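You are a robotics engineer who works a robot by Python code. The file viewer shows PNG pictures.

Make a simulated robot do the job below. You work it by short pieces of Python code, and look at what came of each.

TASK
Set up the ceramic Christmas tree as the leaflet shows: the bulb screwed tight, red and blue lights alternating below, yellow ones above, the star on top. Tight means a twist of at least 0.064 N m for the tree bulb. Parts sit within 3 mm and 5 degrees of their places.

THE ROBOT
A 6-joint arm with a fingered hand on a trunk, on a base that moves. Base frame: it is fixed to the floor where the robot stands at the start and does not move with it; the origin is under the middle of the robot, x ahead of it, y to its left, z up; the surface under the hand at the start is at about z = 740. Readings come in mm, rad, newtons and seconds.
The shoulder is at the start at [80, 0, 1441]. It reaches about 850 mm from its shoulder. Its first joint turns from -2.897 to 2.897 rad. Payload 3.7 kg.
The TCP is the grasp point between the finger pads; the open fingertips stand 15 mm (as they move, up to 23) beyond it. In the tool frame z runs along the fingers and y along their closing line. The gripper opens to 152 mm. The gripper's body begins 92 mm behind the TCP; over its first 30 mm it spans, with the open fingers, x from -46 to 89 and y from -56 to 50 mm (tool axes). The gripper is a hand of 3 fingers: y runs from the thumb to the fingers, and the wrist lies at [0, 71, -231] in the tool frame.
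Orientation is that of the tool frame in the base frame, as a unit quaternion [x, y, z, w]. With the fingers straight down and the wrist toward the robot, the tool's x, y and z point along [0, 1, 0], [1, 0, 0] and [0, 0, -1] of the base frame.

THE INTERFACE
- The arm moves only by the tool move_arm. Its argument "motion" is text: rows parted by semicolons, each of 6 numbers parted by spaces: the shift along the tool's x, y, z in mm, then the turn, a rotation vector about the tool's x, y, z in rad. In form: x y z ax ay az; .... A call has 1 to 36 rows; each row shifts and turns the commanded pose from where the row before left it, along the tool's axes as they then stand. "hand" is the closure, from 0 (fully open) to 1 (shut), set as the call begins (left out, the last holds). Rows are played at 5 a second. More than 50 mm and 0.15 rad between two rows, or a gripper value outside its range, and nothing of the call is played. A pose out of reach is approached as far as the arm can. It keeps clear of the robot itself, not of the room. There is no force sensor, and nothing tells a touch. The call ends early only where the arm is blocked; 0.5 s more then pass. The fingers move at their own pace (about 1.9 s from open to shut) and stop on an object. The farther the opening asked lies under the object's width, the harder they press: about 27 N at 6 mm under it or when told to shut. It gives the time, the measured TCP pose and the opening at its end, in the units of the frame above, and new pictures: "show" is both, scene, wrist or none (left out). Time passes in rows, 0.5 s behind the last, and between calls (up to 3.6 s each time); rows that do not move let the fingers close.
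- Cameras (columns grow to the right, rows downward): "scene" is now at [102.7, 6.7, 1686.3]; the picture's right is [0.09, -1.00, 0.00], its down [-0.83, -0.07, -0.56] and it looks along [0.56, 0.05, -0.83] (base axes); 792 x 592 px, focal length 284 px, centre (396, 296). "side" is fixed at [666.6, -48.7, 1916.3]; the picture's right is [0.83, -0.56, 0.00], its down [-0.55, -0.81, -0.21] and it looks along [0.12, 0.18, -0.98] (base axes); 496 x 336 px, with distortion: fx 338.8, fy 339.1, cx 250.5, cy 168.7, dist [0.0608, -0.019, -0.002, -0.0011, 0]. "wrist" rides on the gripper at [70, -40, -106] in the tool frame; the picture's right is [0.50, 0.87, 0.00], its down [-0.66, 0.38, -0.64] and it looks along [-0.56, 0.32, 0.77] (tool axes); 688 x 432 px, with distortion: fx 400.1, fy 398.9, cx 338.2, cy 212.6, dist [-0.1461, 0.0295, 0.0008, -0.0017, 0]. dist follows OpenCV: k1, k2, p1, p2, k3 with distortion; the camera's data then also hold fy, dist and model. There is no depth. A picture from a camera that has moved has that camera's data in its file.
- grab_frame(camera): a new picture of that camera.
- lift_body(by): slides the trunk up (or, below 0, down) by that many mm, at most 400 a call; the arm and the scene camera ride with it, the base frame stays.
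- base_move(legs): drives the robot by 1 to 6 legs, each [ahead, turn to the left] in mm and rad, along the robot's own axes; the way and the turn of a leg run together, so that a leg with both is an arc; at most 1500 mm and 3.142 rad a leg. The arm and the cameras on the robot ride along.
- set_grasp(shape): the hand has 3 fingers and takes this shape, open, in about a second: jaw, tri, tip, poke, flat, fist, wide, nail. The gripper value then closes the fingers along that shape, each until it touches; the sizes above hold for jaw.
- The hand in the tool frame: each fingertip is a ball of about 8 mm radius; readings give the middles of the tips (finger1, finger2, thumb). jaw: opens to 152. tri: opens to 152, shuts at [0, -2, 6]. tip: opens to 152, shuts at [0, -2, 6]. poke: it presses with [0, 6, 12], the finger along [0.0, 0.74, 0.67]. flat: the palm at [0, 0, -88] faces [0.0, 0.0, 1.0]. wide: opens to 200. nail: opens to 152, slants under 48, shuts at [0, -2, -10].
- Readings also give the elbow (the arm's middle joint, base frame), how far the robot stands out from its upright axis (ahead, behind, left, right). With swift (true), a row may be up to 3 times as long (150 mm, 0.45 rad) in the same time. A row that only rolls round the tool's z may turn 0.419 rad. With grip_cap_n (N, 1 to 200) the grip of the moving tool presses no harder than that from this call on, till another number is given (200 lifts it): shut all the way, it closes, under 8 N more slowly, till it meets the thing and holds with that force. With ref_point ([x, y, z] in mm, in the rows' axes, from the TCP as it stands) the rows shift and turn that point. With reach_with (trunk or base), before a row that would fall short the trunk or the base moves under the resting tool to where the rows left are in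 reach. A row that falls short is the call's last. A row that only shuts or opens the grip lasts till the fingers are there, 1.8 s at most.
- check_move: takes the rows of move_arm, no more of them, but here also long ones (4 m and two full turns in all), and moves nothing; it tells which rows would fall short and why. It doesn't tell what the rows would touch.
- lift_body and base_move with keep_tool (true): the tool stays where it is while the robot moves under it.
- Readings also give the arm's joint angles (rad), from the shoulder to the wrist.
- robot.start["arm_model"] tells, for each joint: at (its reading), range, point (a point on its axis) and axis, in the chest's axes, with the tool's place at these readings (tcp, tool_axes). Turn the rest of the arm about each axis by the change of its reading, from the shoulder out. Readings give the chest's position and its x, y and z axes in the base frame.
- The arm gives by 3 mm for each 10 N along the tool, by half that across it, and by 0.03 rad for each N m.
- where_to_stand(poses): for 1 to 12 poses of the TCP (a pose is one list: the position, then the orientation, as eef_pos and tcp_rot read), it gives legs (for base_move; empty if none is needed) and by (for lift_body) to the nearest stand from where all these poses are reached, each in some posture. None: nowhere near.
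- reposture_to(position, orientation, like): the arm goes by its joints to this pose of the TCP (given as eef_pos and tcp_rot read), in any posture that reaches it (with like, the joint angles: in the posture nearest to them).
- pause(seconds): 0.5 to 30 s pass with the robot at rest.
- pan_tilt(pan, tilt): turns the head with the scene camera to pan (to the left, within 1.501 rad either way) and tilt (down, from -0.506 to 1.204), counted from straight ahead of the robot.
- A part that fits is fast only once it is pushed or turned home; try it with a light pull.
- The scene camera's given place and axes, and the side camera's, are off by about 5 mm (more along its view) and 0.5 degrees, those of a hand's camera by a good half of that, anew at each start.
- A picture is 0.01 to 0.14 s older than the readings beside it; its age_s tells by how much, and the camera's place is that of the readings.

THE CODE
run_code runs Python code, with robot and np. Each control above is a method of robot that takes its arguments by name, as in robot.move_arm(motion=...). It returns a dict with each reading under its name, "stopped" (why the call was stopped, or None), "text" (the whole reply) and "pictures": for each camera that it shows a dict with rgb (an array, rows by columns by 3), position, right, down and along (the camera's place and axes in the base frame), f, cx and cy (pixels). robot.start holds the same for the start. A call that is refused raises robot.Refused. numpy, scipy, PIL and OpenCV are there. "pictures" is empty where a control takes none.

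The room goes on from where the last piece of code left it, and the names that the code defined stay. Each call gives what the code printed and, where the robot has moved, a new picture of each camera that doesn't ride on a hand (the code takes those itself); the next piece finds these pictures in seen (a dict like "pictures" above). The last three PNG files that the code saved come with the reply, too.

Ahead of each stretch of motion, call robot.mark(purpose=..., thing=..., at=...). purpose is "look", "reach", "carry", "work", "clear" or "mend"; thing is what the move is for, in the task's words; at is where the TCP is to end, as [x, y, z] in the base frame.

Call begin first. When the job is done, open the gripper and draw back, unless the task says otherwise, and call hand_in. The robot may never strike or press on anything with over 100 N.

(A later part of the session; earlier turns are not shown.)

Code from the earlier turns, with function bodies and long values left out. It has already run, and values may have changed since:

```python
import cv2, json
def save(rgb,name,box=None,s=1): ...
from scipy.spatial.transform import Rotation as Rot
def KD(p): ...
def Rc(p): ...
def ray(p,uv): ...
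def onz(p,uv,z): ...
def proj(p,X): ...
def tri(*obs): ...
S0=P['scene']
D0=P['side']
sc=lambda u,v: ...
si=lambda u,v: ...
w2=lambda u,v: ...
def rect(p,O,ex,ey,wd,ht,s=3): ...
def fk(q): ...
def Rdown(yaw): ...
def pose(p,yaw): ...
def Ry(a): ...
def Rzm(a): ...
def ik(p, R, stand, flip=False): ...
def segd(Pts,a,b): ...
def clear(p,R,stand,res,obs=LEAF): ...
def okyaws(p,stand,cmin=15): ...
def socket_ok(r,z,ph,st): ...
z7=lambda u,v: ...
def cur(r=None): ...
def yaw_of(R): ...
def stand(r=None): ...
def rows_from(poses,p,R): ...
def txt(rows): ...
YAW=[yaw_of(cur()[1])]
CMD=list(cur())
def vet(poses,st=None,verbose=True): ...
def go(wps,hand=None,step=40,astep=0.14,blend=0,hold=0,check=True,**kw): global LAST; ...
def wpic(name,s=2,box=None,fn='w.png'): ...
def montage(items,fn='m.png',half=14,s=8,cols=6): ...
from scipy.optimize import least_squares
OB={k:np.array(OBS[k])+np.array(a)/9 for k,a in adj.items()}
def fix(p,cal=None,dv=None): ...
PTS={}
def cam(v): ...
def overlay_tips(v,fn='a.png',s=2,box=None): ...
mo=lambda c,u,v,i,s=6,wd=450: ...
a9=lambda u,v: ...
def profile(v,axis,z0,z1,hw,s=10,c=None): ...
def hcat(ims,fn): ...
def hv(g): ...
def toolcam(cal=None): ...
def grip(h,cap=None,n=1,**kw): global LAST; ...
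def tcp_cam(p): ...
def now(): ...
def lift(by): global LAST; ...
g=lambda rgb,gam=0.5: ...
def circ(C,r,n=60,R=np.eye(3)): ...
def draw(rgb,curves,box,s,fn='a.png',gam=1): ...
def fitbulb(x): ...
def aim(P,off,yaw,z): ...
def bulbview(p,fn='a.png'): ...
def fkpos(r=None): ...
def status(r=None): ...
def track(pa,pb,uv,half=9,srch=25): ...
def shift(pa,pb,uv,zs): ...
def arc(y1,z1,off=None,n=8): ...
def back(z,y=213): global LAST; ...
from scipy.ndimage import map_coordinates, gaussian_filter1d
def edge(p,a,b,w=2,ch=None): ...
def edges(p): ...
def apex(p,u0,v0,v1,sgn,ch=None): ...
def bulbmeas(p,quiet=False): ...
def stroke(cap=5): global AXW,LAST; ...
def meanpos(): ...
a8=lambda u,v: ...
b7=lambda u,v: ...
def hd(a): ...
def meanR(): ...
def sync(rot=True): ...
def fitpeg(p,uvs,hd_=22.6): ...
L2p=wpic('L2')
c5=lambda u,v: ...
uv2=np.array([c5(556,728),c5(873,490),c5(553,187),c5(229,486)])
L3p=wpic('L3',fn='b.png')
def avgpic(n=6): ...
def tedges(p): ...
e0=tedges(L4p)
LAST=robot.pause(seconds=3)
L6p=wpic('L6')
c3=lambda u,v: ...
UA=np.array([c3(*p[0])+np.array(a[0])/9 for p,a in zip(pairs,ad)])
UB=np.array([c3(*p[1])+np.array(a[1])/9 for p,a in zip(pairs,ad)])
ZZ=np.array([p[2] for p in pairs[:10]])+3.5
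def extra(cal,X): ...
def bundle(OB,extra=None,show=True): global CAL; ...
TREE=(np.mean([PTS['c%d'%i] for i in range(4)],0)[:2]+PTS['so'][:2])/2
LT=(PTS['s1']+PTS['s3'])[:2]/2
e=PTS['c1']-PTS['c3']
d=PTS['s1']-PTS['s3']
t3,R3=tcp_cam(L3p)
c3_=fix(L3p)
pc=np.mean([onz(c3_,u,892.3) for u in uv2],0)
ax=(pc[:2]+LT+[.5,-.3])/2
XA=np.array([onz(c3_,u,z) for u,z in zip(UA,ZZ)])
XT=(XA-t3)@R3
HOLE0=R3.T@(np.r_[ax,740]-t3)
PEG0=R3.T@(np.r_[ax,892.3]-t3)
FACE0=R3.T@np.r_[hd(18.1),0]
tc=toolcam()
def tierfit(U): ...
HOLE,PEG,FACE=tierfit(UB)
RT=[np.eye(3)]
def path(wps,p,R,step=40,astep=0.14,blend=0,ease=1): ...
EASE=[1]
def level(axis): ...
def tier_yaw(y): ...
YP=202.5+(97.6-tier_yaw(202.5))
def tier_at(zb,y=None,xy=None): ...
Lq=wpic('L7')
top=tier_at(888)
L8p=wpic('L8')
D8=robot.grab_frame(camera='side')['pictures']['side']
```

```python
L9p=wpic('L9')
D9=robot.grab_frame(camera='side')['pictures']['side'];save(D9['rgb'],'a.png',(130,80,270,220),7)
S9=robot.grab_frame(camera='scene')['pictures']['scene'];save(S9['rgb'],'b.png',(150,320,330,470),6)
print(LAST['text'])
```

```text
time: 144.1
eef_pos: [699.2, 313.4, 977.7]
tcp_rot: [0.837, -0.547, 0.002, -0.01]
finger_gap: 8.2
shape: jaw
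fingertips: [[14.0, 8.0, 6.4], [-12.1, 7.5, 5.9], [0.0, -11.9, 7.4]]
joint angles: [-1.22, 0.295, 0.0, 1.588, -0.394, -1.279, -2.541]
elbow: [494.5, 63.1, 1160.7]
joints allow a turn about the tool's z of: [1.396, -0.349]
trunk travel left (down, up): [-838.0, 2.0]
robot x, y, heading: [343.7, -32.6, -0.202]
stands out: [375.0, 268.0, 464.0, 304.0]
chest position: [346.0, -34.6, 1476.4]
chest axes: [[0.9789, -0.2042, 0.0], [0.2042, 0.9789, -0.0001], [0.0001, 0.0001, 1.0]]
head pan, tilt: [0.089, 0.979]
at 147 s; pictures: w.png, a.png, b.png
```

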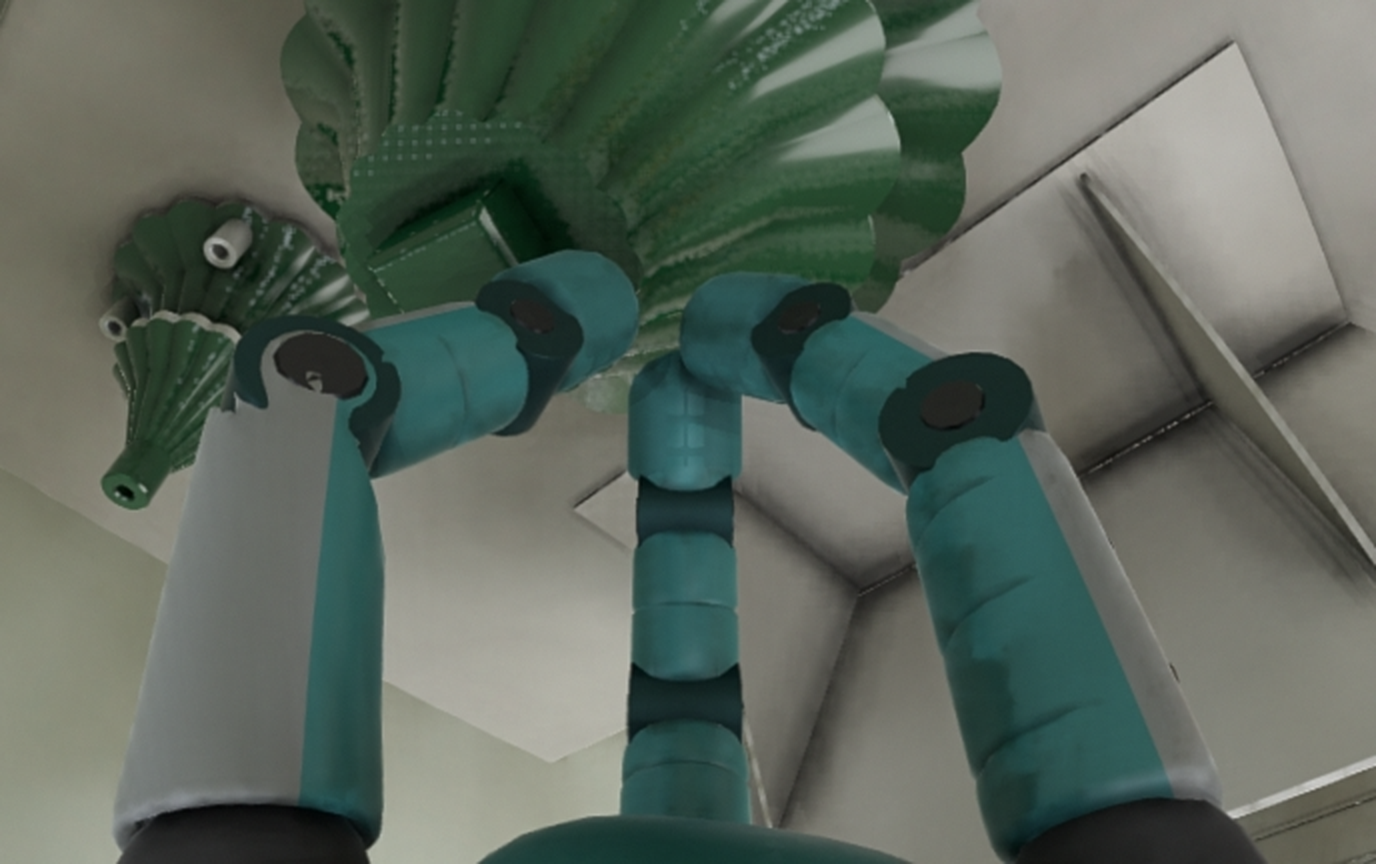

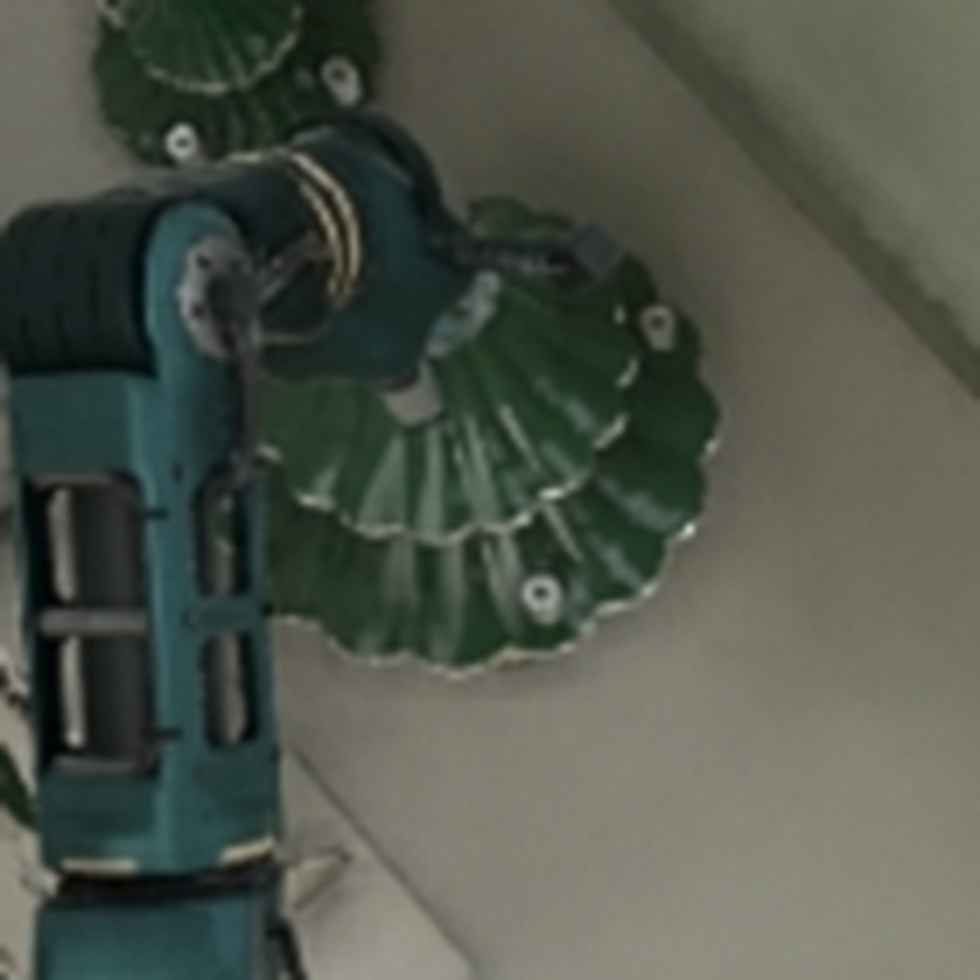

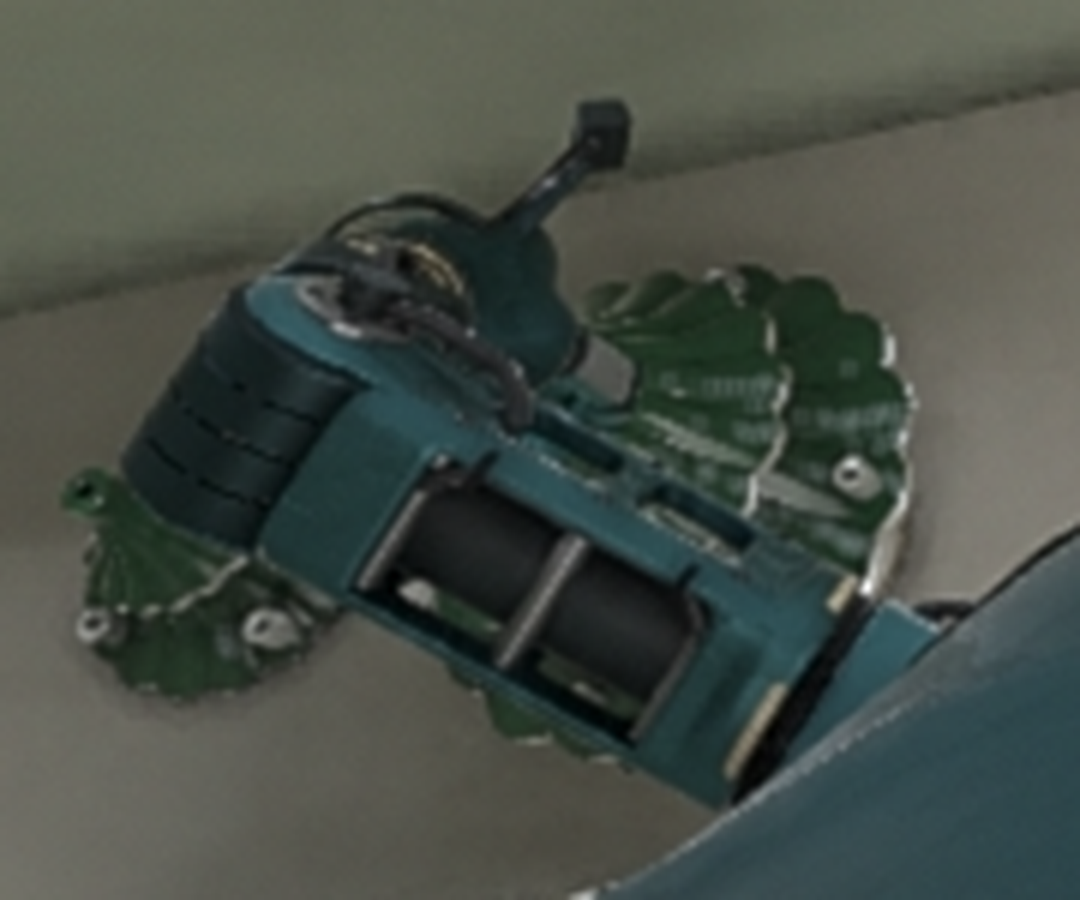

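```python
def calcam(p,XU,pri=(5,5,8,9,9,9),sig=0.3):
    X=np.array([a for a,b in XU]);U=np.array([b for a,b in XU])
    s=least_squares(lambda d:np.r_[((proj(fix(p,d),X)-U)/sig).ravel(),d/np.array(pri)],np.zeros(6),loss='soft_l1')
    print('cal',s.x,'res',(s.fun[:-6]*sig).round(1));return s.x
s4=2*np.r_[LT,769]-PTS['s2'];s4[2]=769
CALD=calcam(D0,[(PTS['s1'],si(761,709)),(PTS['s2'],si(784,892)),(PTS['s3'],si(966,868)),(s4,si(939,684)),(PTS['u2'],si(424,281)),(PTS['u1'],si(514,242)),(PTS['ut'],si(418,165)),(PTS['so'],si(586,464)),(PTS['lb'],si(588,752)),(PTS['b1'],si(1083,1018))])
CALS=calcam(S0,[(PTS['s1'],sc(771,266)),(PTS['s2'],sc(908,339)),(PTS['s3'],sc(981,226)),(PTS['so'],sc(513,236)),(np.r_[LT,894],sc(887,166)),(PTS['rk'],sc(1063,292))])
d7=lambda u,v:(130+(u+.5)/7-.5,80+(v+.5)/7-.5);s6=lambda u,v:(150+(u+.5)/6-.5,320+(v+.5)/6-.5)
cD=fix(D9,CALD);cS=fix(S9,CALS);cW=fix(L9p)
print('scene check',proj(cS,[PTS['ut'],PTS['u2']]),s6(85,490),s6(95,627),s6(265,627))
print('sockA',tri((cD,d7(541,593)),(cS,s6(850,472))),'sockB',tri((cD,d7(657,323)),(cS,s6(732,285))))
def pol(r,a,z): return np.array([r*np.cos(np.radians(a)),r*np.sin(np.radians(a)),z])
def tpose(x): return Rot.from_rotvec([x[3],x[4],0]).as_matrix()@Rzm(x[5]),np.array(x[:3])
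def tmodel(x):
    R,o=tpose(x);f=lambda P:np.array(P)@R.T+o
    cv=[f([pol(86+4.5*abs(np.cos(np.radians(a*8))),a,73.5) for a in np.arange(0,361,2.25)]),f([pol(118+6*abs(np.cos(np.radians(a*8))),a,5.5) for a in np.arange(0,361,2.25)]),
        f([pol(33+1.5*abs(np.cos(np.radians(a*8))),a,140.5) for a in np.arange(0,361,2.25)]),f([pol(22.4,45+90*k,152.3) for k in range(5)])]
    cv+=[f(circ(pol(107,90*k,29),7,20)) for k in range(4)]
    return cv
ob=[(cD,d7(541,593),pol(107,270,29)),(cD,d7(657,323),pol(107,0,29)),(cS,s6(850,472),pol(107,270,29)),(cW,w2(484,203),pol(22.4,315,152.3)),(cW,w2(507,176),pol(22.4,315,140.5)),(cW,w2(368,264),pol(22.4,45,152.3))]
def tfit(ob,x0):
    def f(x):
        R,o=tpose(x);return np.concatenate([proj(c,R@P+o)[0]-uv for c,uv,P in ob])
    s=least_squares(f,x0,loss='soft_l1');print(s.x[:3],'tilt',np.degrees(s.x[3:5]),'yaw',np.degrees(s.x[5]),s.fun.round(1));return s.x
xT=tfit(ob,[700,310,800,-.2,.1,0.1])
draw(L9p['rgb'],[(proj(cW,c),(255,0,0)) for c in tmodel(xT)],(100,0,560,260),3,'a.png',0.7)
draw(D9['rgb'],[(proj(cD,c),(255,0,0)) for c in tmodel(xT)],(130,80,270,220),7,'b.png',0.7)
```

```text
cal [ 0.1  -1.18  2.71 -3.15  9.68  0.14] res [-0.1 -0.3 -0.3 -0.1 -0.1 -0.3 -0.2  0.1  0.2  0.2 -0.1 -0.1  0.2 -0.2 -0.2  0.1  0.8  0.5  0.5  0.2]
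cal [  1.57   0.39 -16.25  -1.1    8.4    9.46] res [ 0.3  0.3  0.1 -0.7 -0.6 -0.2 -0.2 -0.3 -0.2  0.2  0.5  0.6]
scene check [[166.87 402.91]
 [196.38 425.14]] (163.75, 401.25) (165.41666666666666, 424.0833333333333) (193.75, 424.0833333333333)
sockA (array([696.32, 228.53, 855.65]), array([2.72, 2.72])) sockB (array([816.91, 315.75, 819.28]), array([0.64, 0.64]))
[709.15 329.83 797.9 ] tilt [-6.68  5.59] yaw -7.905057906095732 [ 0.4  0.3 -0.  -0.4  2.7  0.5  0.5 -0.6 -0.4  1.  -0.2 -0.1]
at 147 s; pictures: a.png, b.png
```

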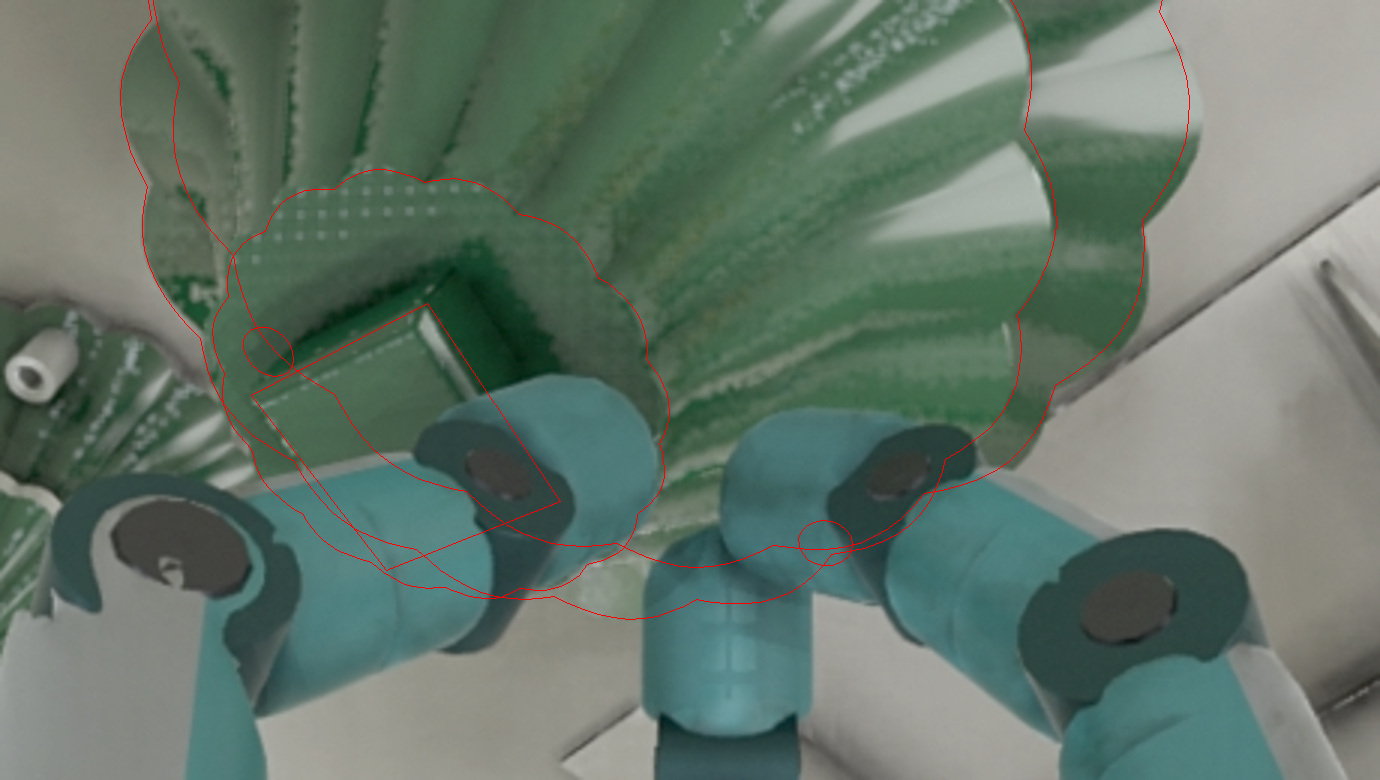

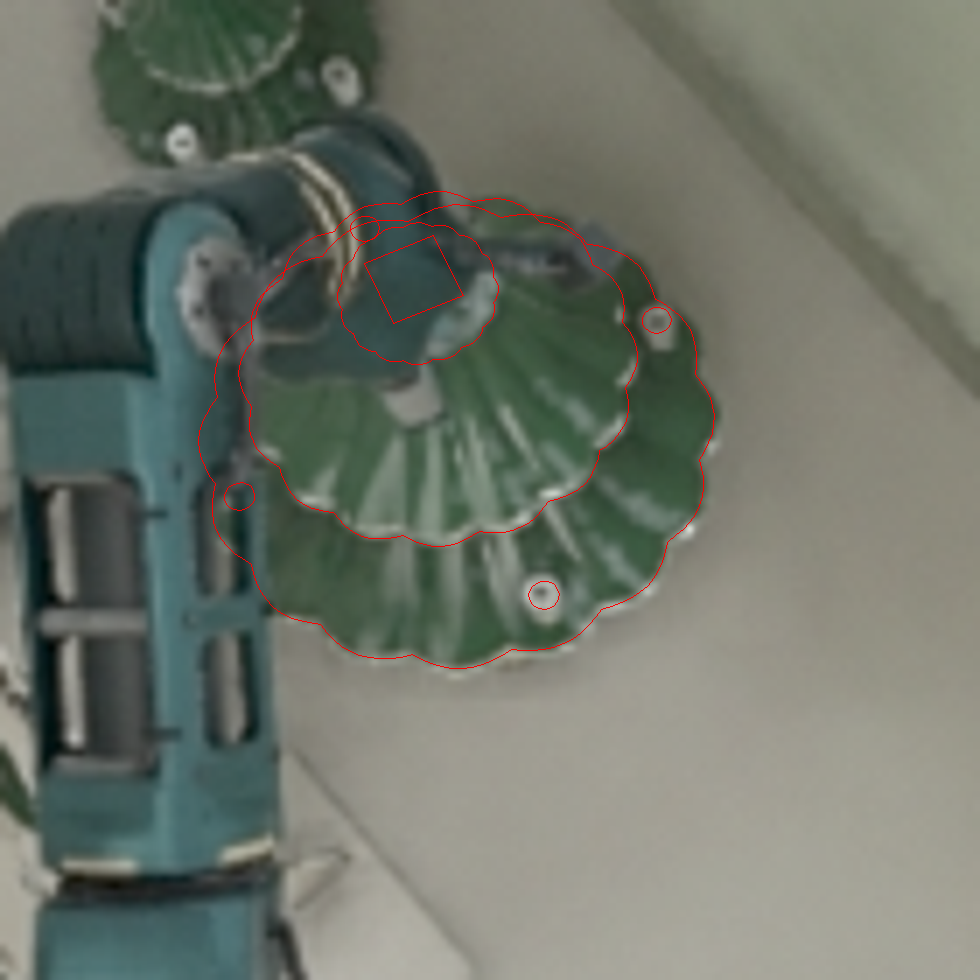

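```python
def Tw(x): return Rot.from_rotvec([x[3],x[4],0]).as_matrix()
def hand_for(x,zt,dy=2.0):
    # tool pose with the flat top at tool z=zt
    R,o=tpose(x);y=np.degrees(x[5])+180;Rt=Tw(x)@Rdown(np.radians(y))
    return o+R@[0,0,140.5]-Rt@np.array([0,-dy,zt]),y,Rdown(np.radians(y)).T@Rt
sync();EASE[0]=1
p,y,RT[0]=hand_for(xT,46);print(p,y)
robot.mark(purpose='mend',thing='lower tier',at=list(p))
go([(CMD[0]+[3,5,8],200),(p,y)],hand=hv(56),step=12,astep=0.1,blend=8)
M1=wpic('M1');cW=fix(M1)
draw(M1['rgb'],[(proj(cW,c),(255,0,0)) for c in tmodel(xT)],(140,0,550,240),3,'a.png',0.55)
```

```text
[725.29 351.79 982.41] 172.09494209390428
vet: rows 7 joint margin 0.49 leaflet 100 reach 571
t 148.5 cmd [725.29 351.79 982.41] yaw 172.1 | cam [-1.  -1.4  0.4] eef [-0.4 -0.1 -0.3] fk [-0.4 -1.3 -1.5] | rot [-2.  5.  2.] gap 55.1 cz 1476.4
at 148 s; pictures: scene, side, w.png, a.png
```

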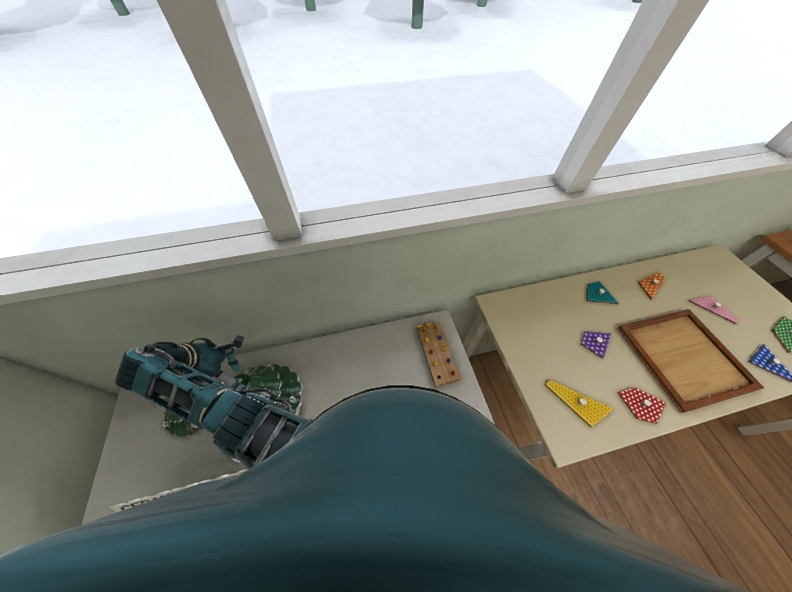

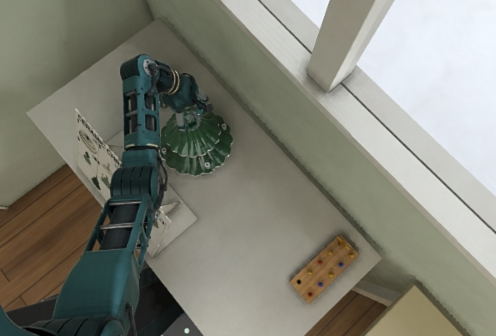

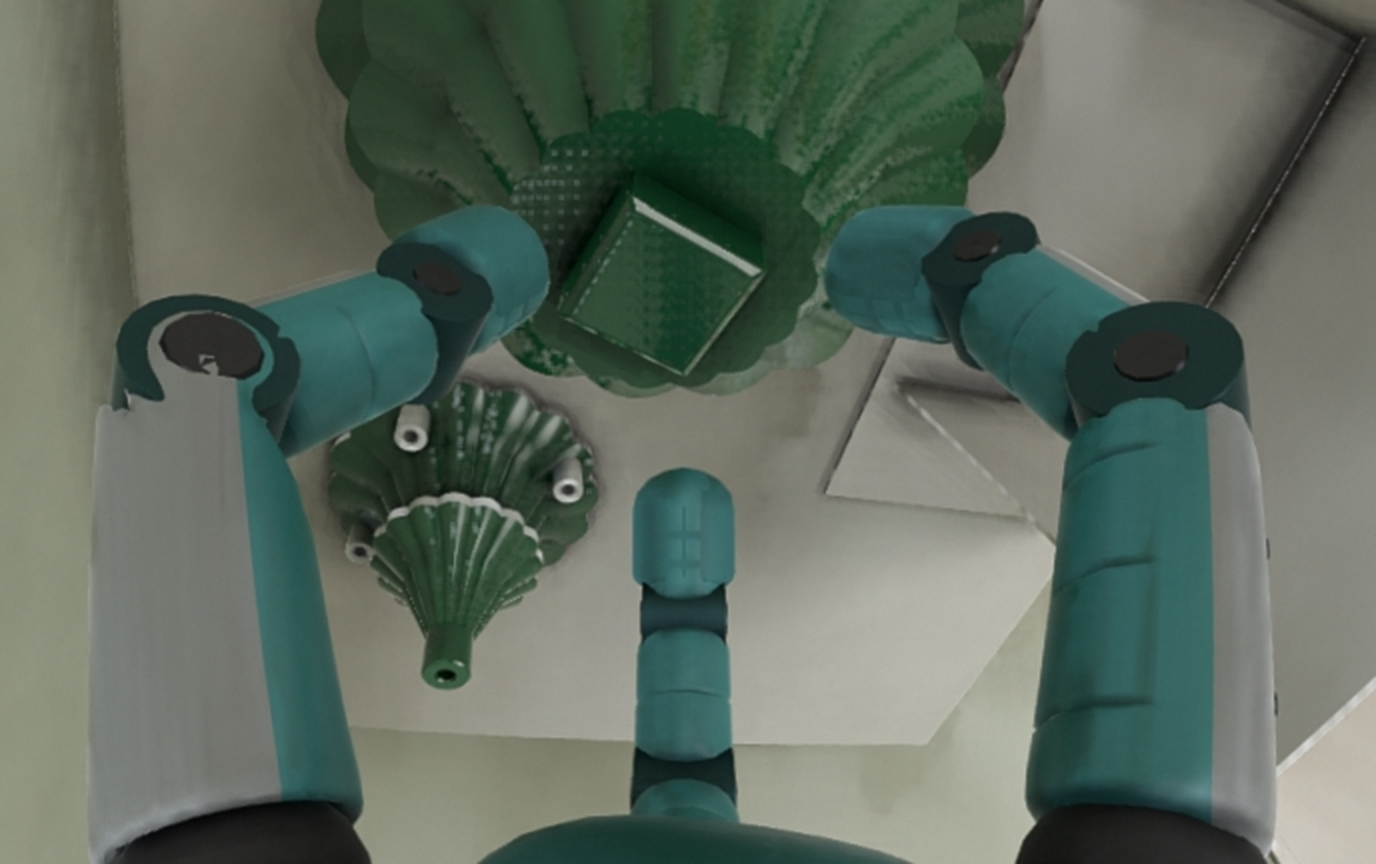

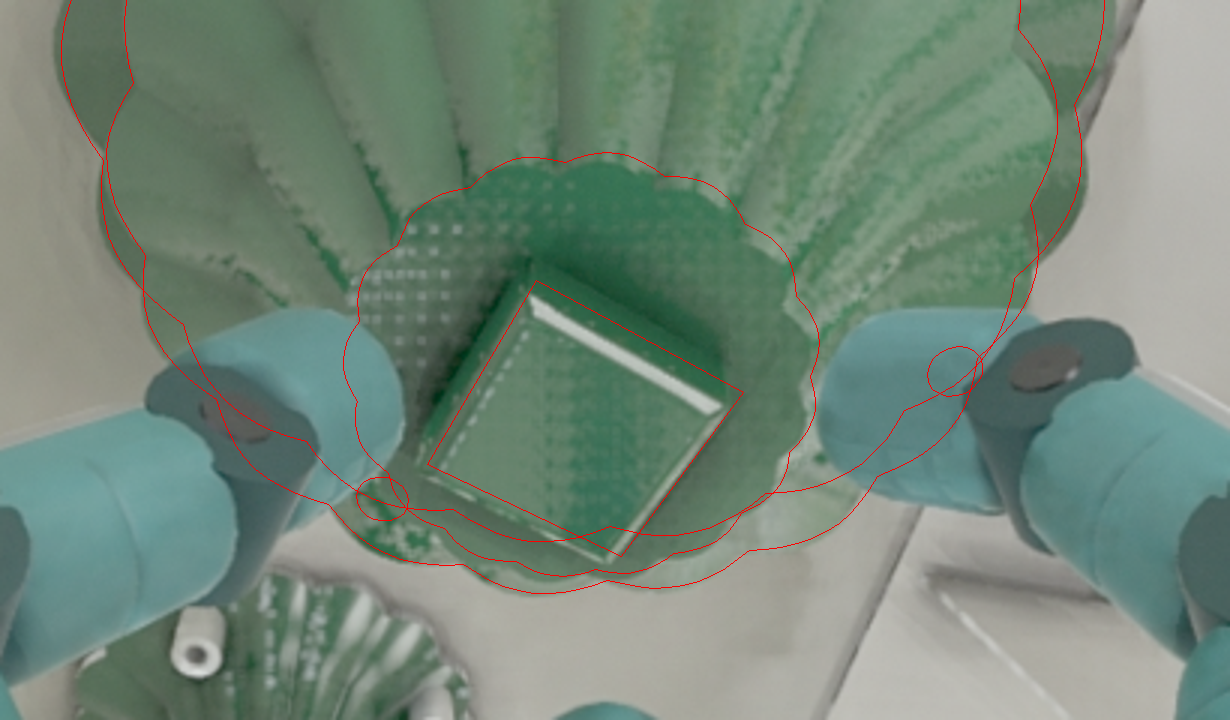

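```python
def nearest_model(x,c,uv,cands):
    R,o=tpose(x);d=[np.linalg.norm(proj(c,R@P+o)[0]-uv) for P in cands];return cands[int(np.argmin(d))]
PEGC=[pol(22.3,45+90*k,152.3) for k in range(4)];PEGF=[pol(22.3,45+90*k,140.5) for k in range(4)]
N2=[pol(86,11.25+22.5*k,73.5) for k in range(16)];N1=[pol(118,11.25+22.5*k,5.5) for k in range(16)];N3=[pol(32.9,11.25+22.5*k,140.5) for k in range(16)]
picks=[((531,295),PEGC),((724,406),PEGC),((607,565),PEGC),((417,476),PEGC),((536,258),PEGF),((560,171),N3),((661,184),N3),((738,231),N3),((463,193),N3),((1085,113),N1),((100,158),N1),((143,258),N2)]
montage([(str(i),g(M1['rgb'],.55),c3(*u)) for i,(u,_) in enumerate(picks)],half=12,s=9)
obM=[(cW,c3(*u),nearest_model(xT,cW,c3(*u),C)) for u,C in picks]
xM=tfit(obM+ob[:2],xT)
t,R=tcp_cam(M1);Rr,o=tpose(xM);print('flat centre in tool',R.T@(o+Rr@[0,0,140.5]-t),'axis',R.T@Rr[:,2],'x',R.T@Rr[:,0])
# same model on the touch picture
obL=[(fix(L2p),u,P) for u,P in zip(uv2,[PEGC[0],PEGC[1],PEGC[2],PEGC[3]])]+[(fix(L3p),u,nearest_model([*LT,740,0,0,np.radians(18.1)],fix(L3p),u,C)) for u,C in zip(UA[[0,1,4,5,6,7,8,9]],[N3]*4+[N2]*2+[N1]*2)]
xL=tfit(obL,[*LT,740,0,0,np.radians(18.1)]);t,R=tcp_cam(L3p);Rr,o=tpose(xL);print('touch: flat centre in tool',R.T@(o+Rr@[0,0,140.5]-t))
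```

```text
[708.72 329.78 800.68] tilt [-7.05  6.24] yaw -8.380235707866735 [-1.2 -1.6  4.  -0.2  1.8  1.   0.1 -0.8 -1.2 -1.3 -0.2  0.1 -0.8  0.7  1.   1.6  0.1  0.8 -0.7 -0.1  1.2  0.1 -0.6 -0.8  0.   0.1 -0.  -0.3]
flat centre in tool [-2.4  -3.82 43.45] axis [-0.   -0.01 -1.  ] x [ 0.01 -1.    0.01]
[747.66 -37.32 739.42] tilt [ 0.49 -0.17] yaw 18.43044804531428 [-0.2  0.2  0.6 -1.4 -0.7  0.3  0.   0.4  0.   0.1  0.1  0.2  0.  -0.4  0.4  0.6 -0.8 -1.  -0.7 -1.7  1.9  3.1 -0.1 -0. ]
touch: flat centre in tool [ 3.58 -2.91 15.53]
at 148 s; pictures: m.png
```

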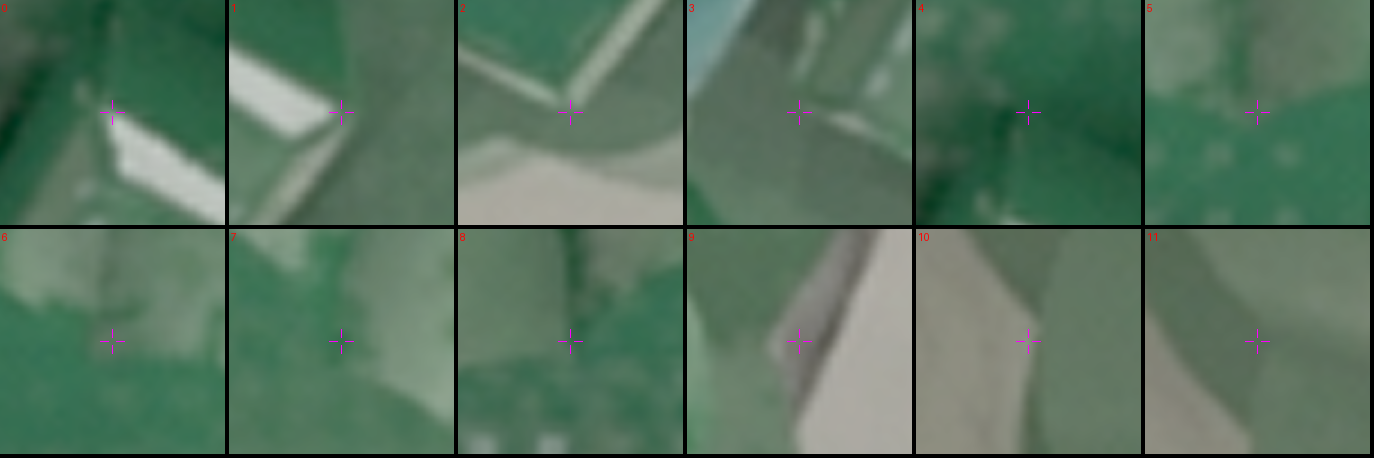

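```python
adM={0:(-10,-2),1:(12,6),2:(0,0),3:(-8,-3),4:(-15,-3),5:(-20,2),6:(-15,20),7:(5,22),8:(-3,10),9:(-28,5),11:(8,0)}
obM=[(cW,c3(*picks[i][0])+np.array(a)/9,nearest_model(xT,cW,c3(*picks[i][0]),picks[i][1])) for i,a in adM.items()]
xM=tfit(obM+ob[:2],xT)
t,R=tcp_cam(M1);Rr,o=tpose(xM);FL=R.T@(o+Rr@[0,0,140.5]-t);print('flat centre in tool',FL,'axis',R.T@Rr[:,2],'x',R.T@Rr[:,0])
xJ=tfit(obM+ob,xT);Rr,o=tpose(xJ);FL2=R.T@(o+Rr@[0,0,140.5]-t);print('joint',FL2)
FL=(FL+FL2)/2
sync()
dt=FL-np.array([0,-2.0,17.0]);print(dt)
tg=CMD[0]+CMD[1]@dt;mid=CMD[0]+CMD[1]@np.r_[dt[:2],dt[2]*.45]
p,y,RT[0]=hand_for((xM+xJ)/2,17)
robot.mark(purpose='mend',thing='lower tier',at=list(tg))
go([(mid,y),(tg,y)],hand=hv(50),step=7,blend=4)
M2=wpic('M2');cW=fix(M2)
draw(M2['rgb'],[(proj(cW,c),(255,0,0)) for c in tmodel(xM)],(140,0,550,240),3,'a.png',0.55)
```

```text
[708.57 330.74 798.58] tilt [-7.07  6.21] yaw -8.461301230230813 [-0.8 -0.6  0.9 -0.6  0.6  0.4  0.7 -0.6 -0.3 -0.1  1.1  1.2 -0.5 -0.3 -1.3  0.2  0.   0.9  0.5  0.3 -1.  -0.5 -0.1  0.1 -0.2 -0.2]
flat centre in tool [-3.64 -3.63 45.43] axis [-0.   -0.01 -1.  ] x [ 0.01 -1.    0.01]
[708.18 331.01 797.29] tilt [-7.03  6.21] yaw -8.420881162734942 [-0.4 -1.   0.8 -1.4  0.9 -0.6  1.5 -1.4  0.1 -0.3  1.5  1.2 -0.4 -0.4 -1.4 -0.1  0.6  0.8 -0.1  0.3  0.  -0.5 -0.2  0.2 -0.3 -0.1  2.1  1.  -3.7  0.4 -4.1
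  2.1 -3.6 -0.3]
joint [-3.92 -3.33 46.71]
[-3.78 -1.48 29.07]
vet: rows 6 joint margin 0.52 leaflet 165 reach 586
t 149.9 cmd [723.69 350.93 952.6 ] yaw 171.6 | cam [-0.5  0.5  0.9] eef [-0.3  0.5  1. ] fk [-0.9  0.9  0.2] | rot [ 5. -5. -7.] gap 50.6 cz 1476.4
at 150 s; pictures: scene, side, w.png, a.png
```

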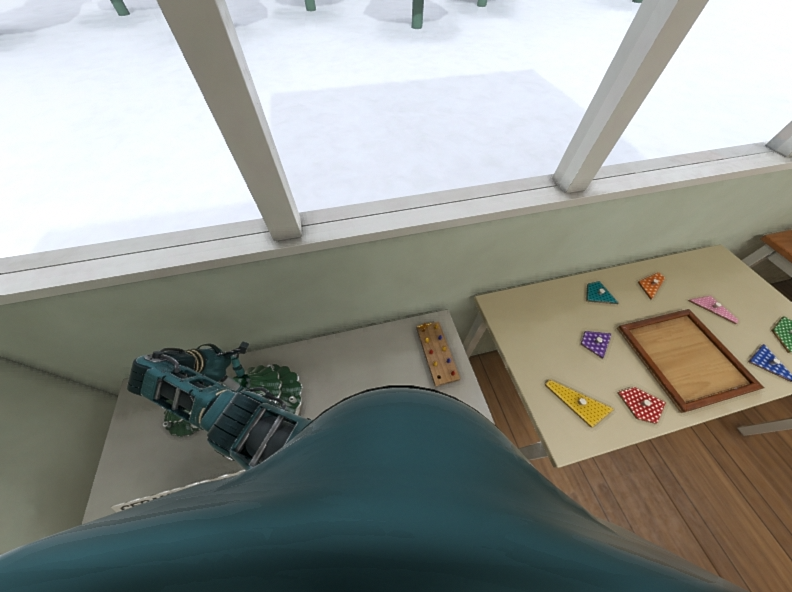

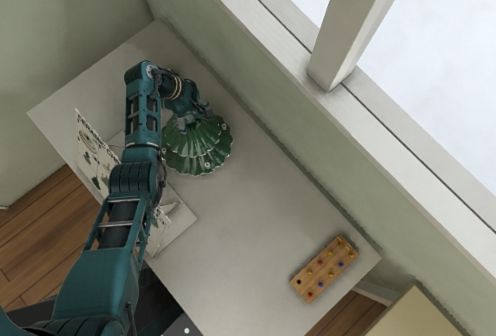

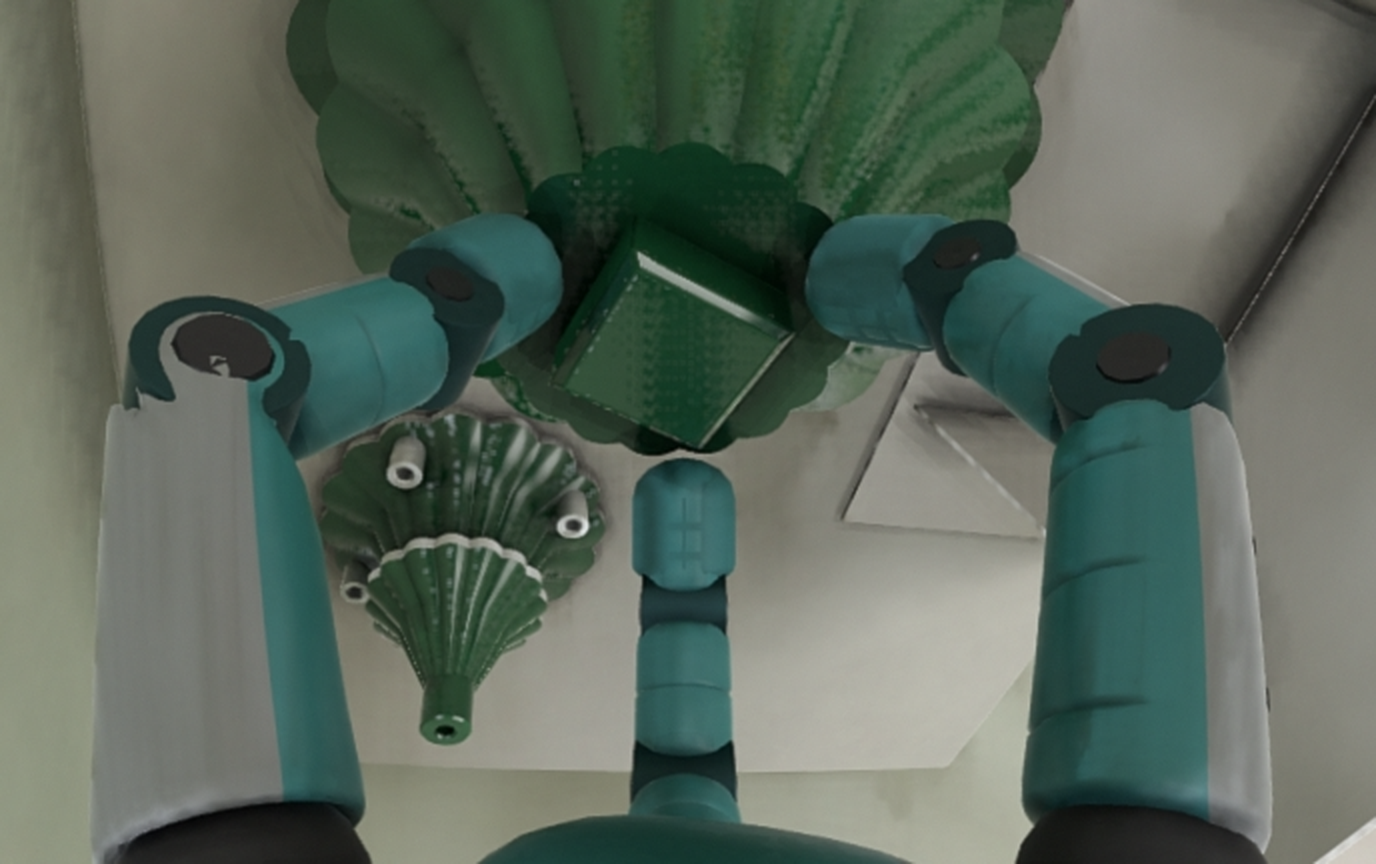

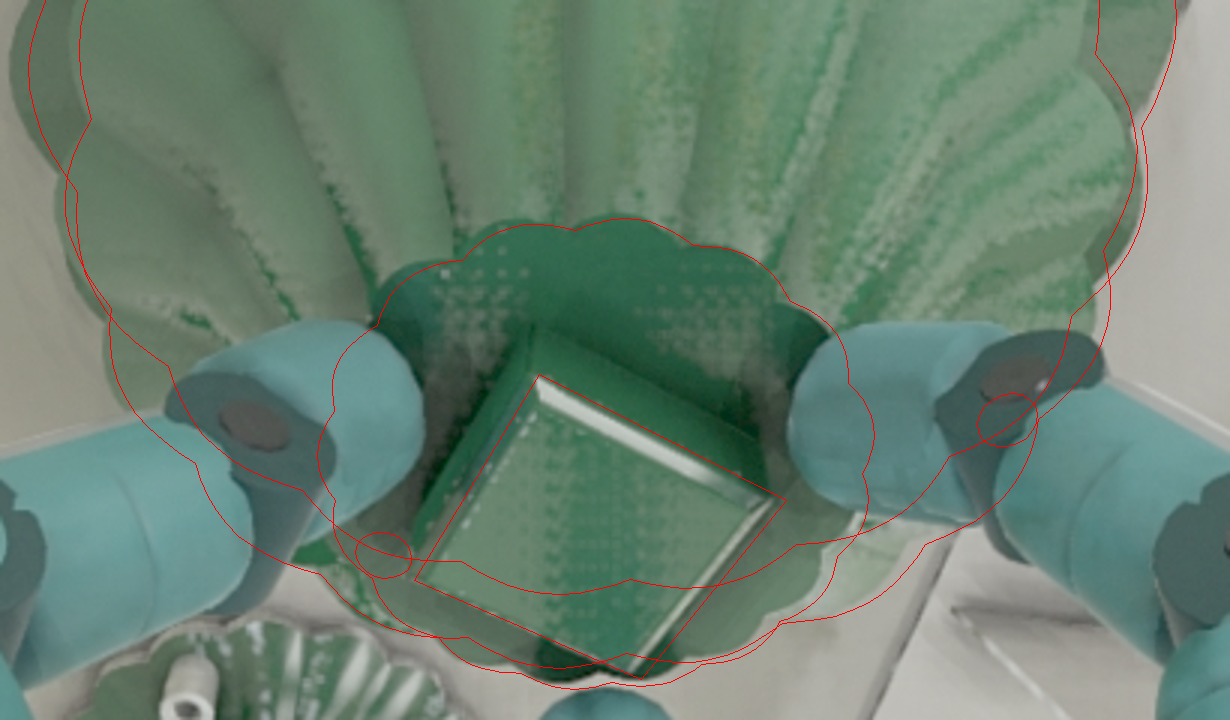

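```python
from scipy.ndimage import gaussian_filter, binary_dilation
def fingermask(rgb):
    f=gaussian_filter(rgb.astype(float),(1,1,0));r_,g_,b_=f[...,0],f[...,1],f[...,2]
    teal=(b_>r_+8)&(b_>0.85*g_)
    m=cv2.morphologyEx(teal.astype(np.uint8),cv2.MORPH_OPEN,np.ones((5,5)));m=cv2.morphologyEx(m,cv2.MORPH_CLOSE,np.ones((25,25)))
    return binary_dilation(m,iterations=5)
def lob(r0,amp,z,a): return pol(r0+amp*abs(np.cos(np.radians(a*8))),a,z)
def tier_samples():
    S=[]
    for r0,amp,z,st,w in ((32.9,1.7,140.5,3.75,1),(86,4.7,73.5,2.25,.7),(118,6.5,5.5,2.25,.7)):
        for a in np.arange(0,360,st):
            if abs(np.cos(np.radians(a*8)))<0.3: continue
            S.append((lob(r0,amp,z,a),lob(r0,amp,z,a+.1),w))
    for k in range(4):
        for t in np.linspace(.12,.88,9):
            A,B=PEGC[k],PEGC[(k+1)%4];S.append((A+(B-A)*t,A+(B-A)*(t+.01),1))
    return np.array([s[0] for s in S]),np.array([s[1] for s in S]),np.array([s[2] for s in S])
TS0,TS1,TSW=tier_samples()
def edgefit(p,c,x0,S0=None,S1=None,SW=None,hws=(6,4,2.5,2.5),vis=None,prior=None,extra_=None):
    if S0 is None: S0,S1,SW=TS0,TS1,TSW
    G=gaussian_filter(g(p['rgb'],.55).astype(float),(.7,.7,0));M=fingermask(p['rgb']);x=np.array(x0,float)
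    for hw in hws:
        R,o=tpose(x);a=proj(c,S0@R.T+o);b=proj(c,S1@R.T+o);n=(b-a)[:,::-1]*[1,-1];n/=np.linalg.norm(n,axis=1)[:,None]
        ok=(a[:,0]>8)&(a[:,0]<680)&(a[:,1]>8)&(a[:,1]<424);ai=np.clip(a.round().astype(int),0,[687,431]);ok&=~M[ai[:,1],ai[:,0]]
        ok&=(vis or tiervis)(x,c,S0)
        t=np.arange(-hw,hw+.01,.1);idx=np.where(ok)[0];Q=[];W=[]
        for i in idx:
            tn=np.array([n[i,1],-n[i,0]]);pr=np.mean([[map_coordinates(G[...,k],(a[i]+t[:,None]*n[i]+s*tn)[:,::-1].T,order=1) for k in range(3)] for s in (-1,0,1)],0)
            gr=np.linalg.norm(np.gradient(gaussian_filter1d(pr,4,axis=1),axis=1),axis=0)*10;j=gr.argmax()
            Q.append(a[i]+t[j]*n[i]);W.append(min(gr[j]/8,1)*(0<j<len(t)-1)*(gr[j]>2.5))
        Q=np.array(Q);W=np.array(W)*SW[idx]
        def f(x):
            R,o=tpose(x);r=((proj(c,S0[idx]@R.T+o)-Q)*n[idx]).sum(1)*W/.5
            return np.r_[r,[] if prior is None else (x-x0)/prior]
        s=least_squares(f,x,loss='cauchy',x_scale=[1,1,1,.01,.01,.01]);x=s.x
    print('fit',x[:3],'tilt',np.degrees(x[3:5]),'yaw %.2f'%np.degrees(x[5]),'n',(W>0).sum(),'med res %.2f'%np.median(np.abs(s.fun[:len(W)][W>0])*.5))
    return x,Q[W>0]
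def tiervis(x,c,S):
    R,o=tpose(x);C=R.T@(c['position']-o);v=np.ones(len(S),bool)
    for z,r in ((73.5,91),(140.5,35),(152.3,19),(105,58)):
        low=S[:,2]<z-1;t=(z-S[:,2])/(C[2]-S[:,2]);H=S+(C-S)*t[:,None];v&=~(low&(np.linalg.norm(H[:,:2],axis=1)<r+1))
    return v
def intool(p,x,P=(0,0,140.5)):
    t,R=tcp_cam(p);Rr,o=tpose(x);return R.T@(o+Rr@np.array(P)-t),R.T@Rr
xx,Q=edgefit(L3p,fix(L3p),xL);print('touch',intool(L3p,xx)[0])
xx,Q=edgefit(L6p,fix(L6p),xL+[0,2,19,0,0,0],hws=(9,6,4,2.5,2.5));print('held',intool(L6p,xx)[0])
xM2,Q=edgefit(M2,cW,xM);print(intool(M2,xM2))
draw(M2['rgb'],[(proj(cW,c),(255,0,0)) for c in tmodel(xM2)]+[([q],(255,255,0)) for q in Q],(140,0,550,240),3,'a.png',0.55)
```

```text
fit [747.42 -38.6  740.68] tilt [ 0.31 -0.16] yaw 18.09 n 119 med res 0.31
touch [ 4.22 -3.51 14.27]
fit [747.79 -34.6  759.17] tilt [0.64 0.36] yaw 16.40 n 100 med res 0.40
held [ 2.74 -3.36 15.46]
fit [711.52 328.92 798.58] tilt [-7.82  5.69] yaw -9.18 n 142 med res 0.51
(array([ 0.9 , -4.03, 16.37]), array([[ 0.01, -1.  , -0.02],
       [-1.  , -0.01,  0.01],
       [-0.01,  0.02, -1.  ]]))
at 150 s; pictures: a.png
```

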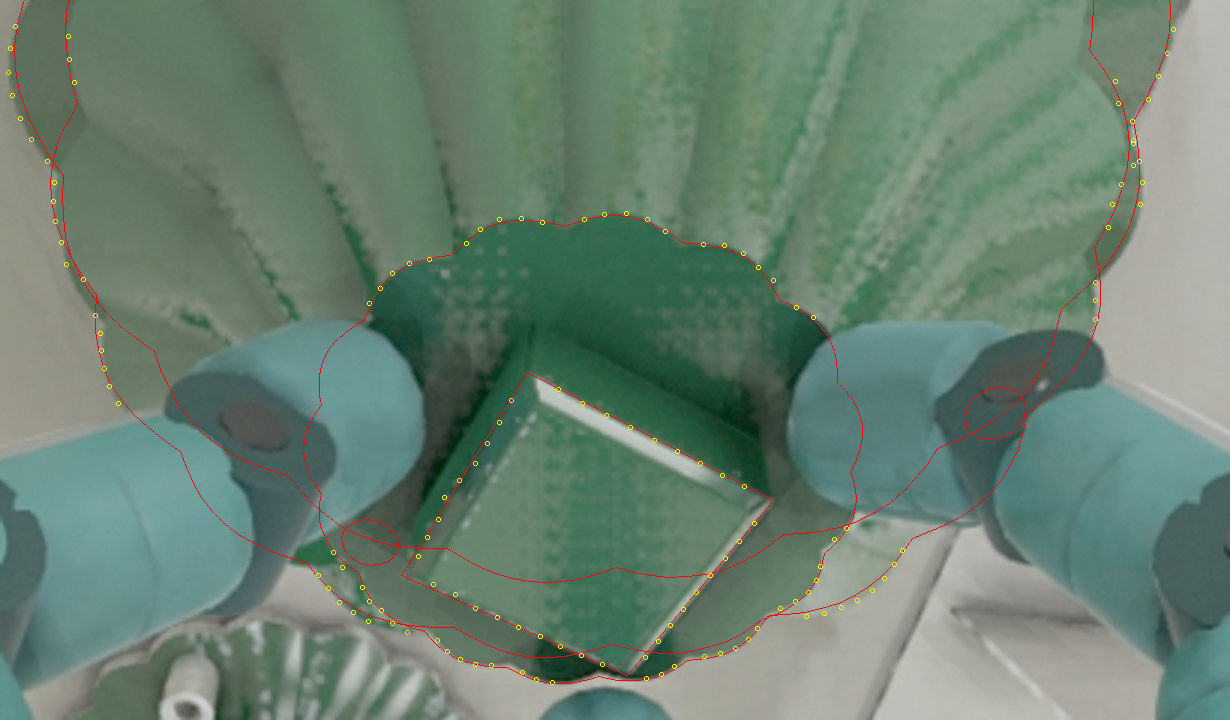

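```python
go([(CMD[0]+CMD[1]@np.array([0.8,-1.6,0.6]),YAW[0])])
grip(1,cap=200,n=3)
M3=wpic('M3');cW=fix(M3)
xM3,Q=edgefit(M3,cW,xM2);print(intool(M3,xM3))
draw(M3['rgb'],[(proj(cW,c),(255,0,0)) for c in tmodel(xM3)]+[([q],(255,255,0)) for q in Q],(140,0,550,240),3,'a.png',0.55)
```

```text
vet: rows 1 joint margin 0.62 leaflet 172 reach 586
t 150.4 cmd [725.09 349.82 951.98] yaw 171.6 | cam [-1.7 -0.6  0.9] eef [-1.3  1.  -0.9] fk [-0.9  1.1 -0.4] | rot [ 4. -4. -7.] gap 50.7 cz 1476.4 
t 151.9 cmd [725.09 349.82 951.98] yaw 171.6 | cam [-1.3  0.1  0.2] eef [-0.5  0.2 -1.7] fk [ 0.5  1.1 -2. ] | rot [ 4. -4. -7.] gap 34.6 cz 1475.5 
[[21.3, 10.9, 5.7], [-20.8, 11.7, 4.3], [-0.8, -21.2, 5.4]]
fit [709.35 329.5  799.58] tilt [-7.55  5.54] yaw -8.57 n 113 med res 0.47
(array([ 0.24, -0.58, 14.11]), array([[-0.  , -1.  , -0.01],
       [-1.  ,  0.  ,  0.01],
       [-0.01,  0.01, -1.  ]]))
at 152 s; pictures: scene, side, w.png, a.png
```

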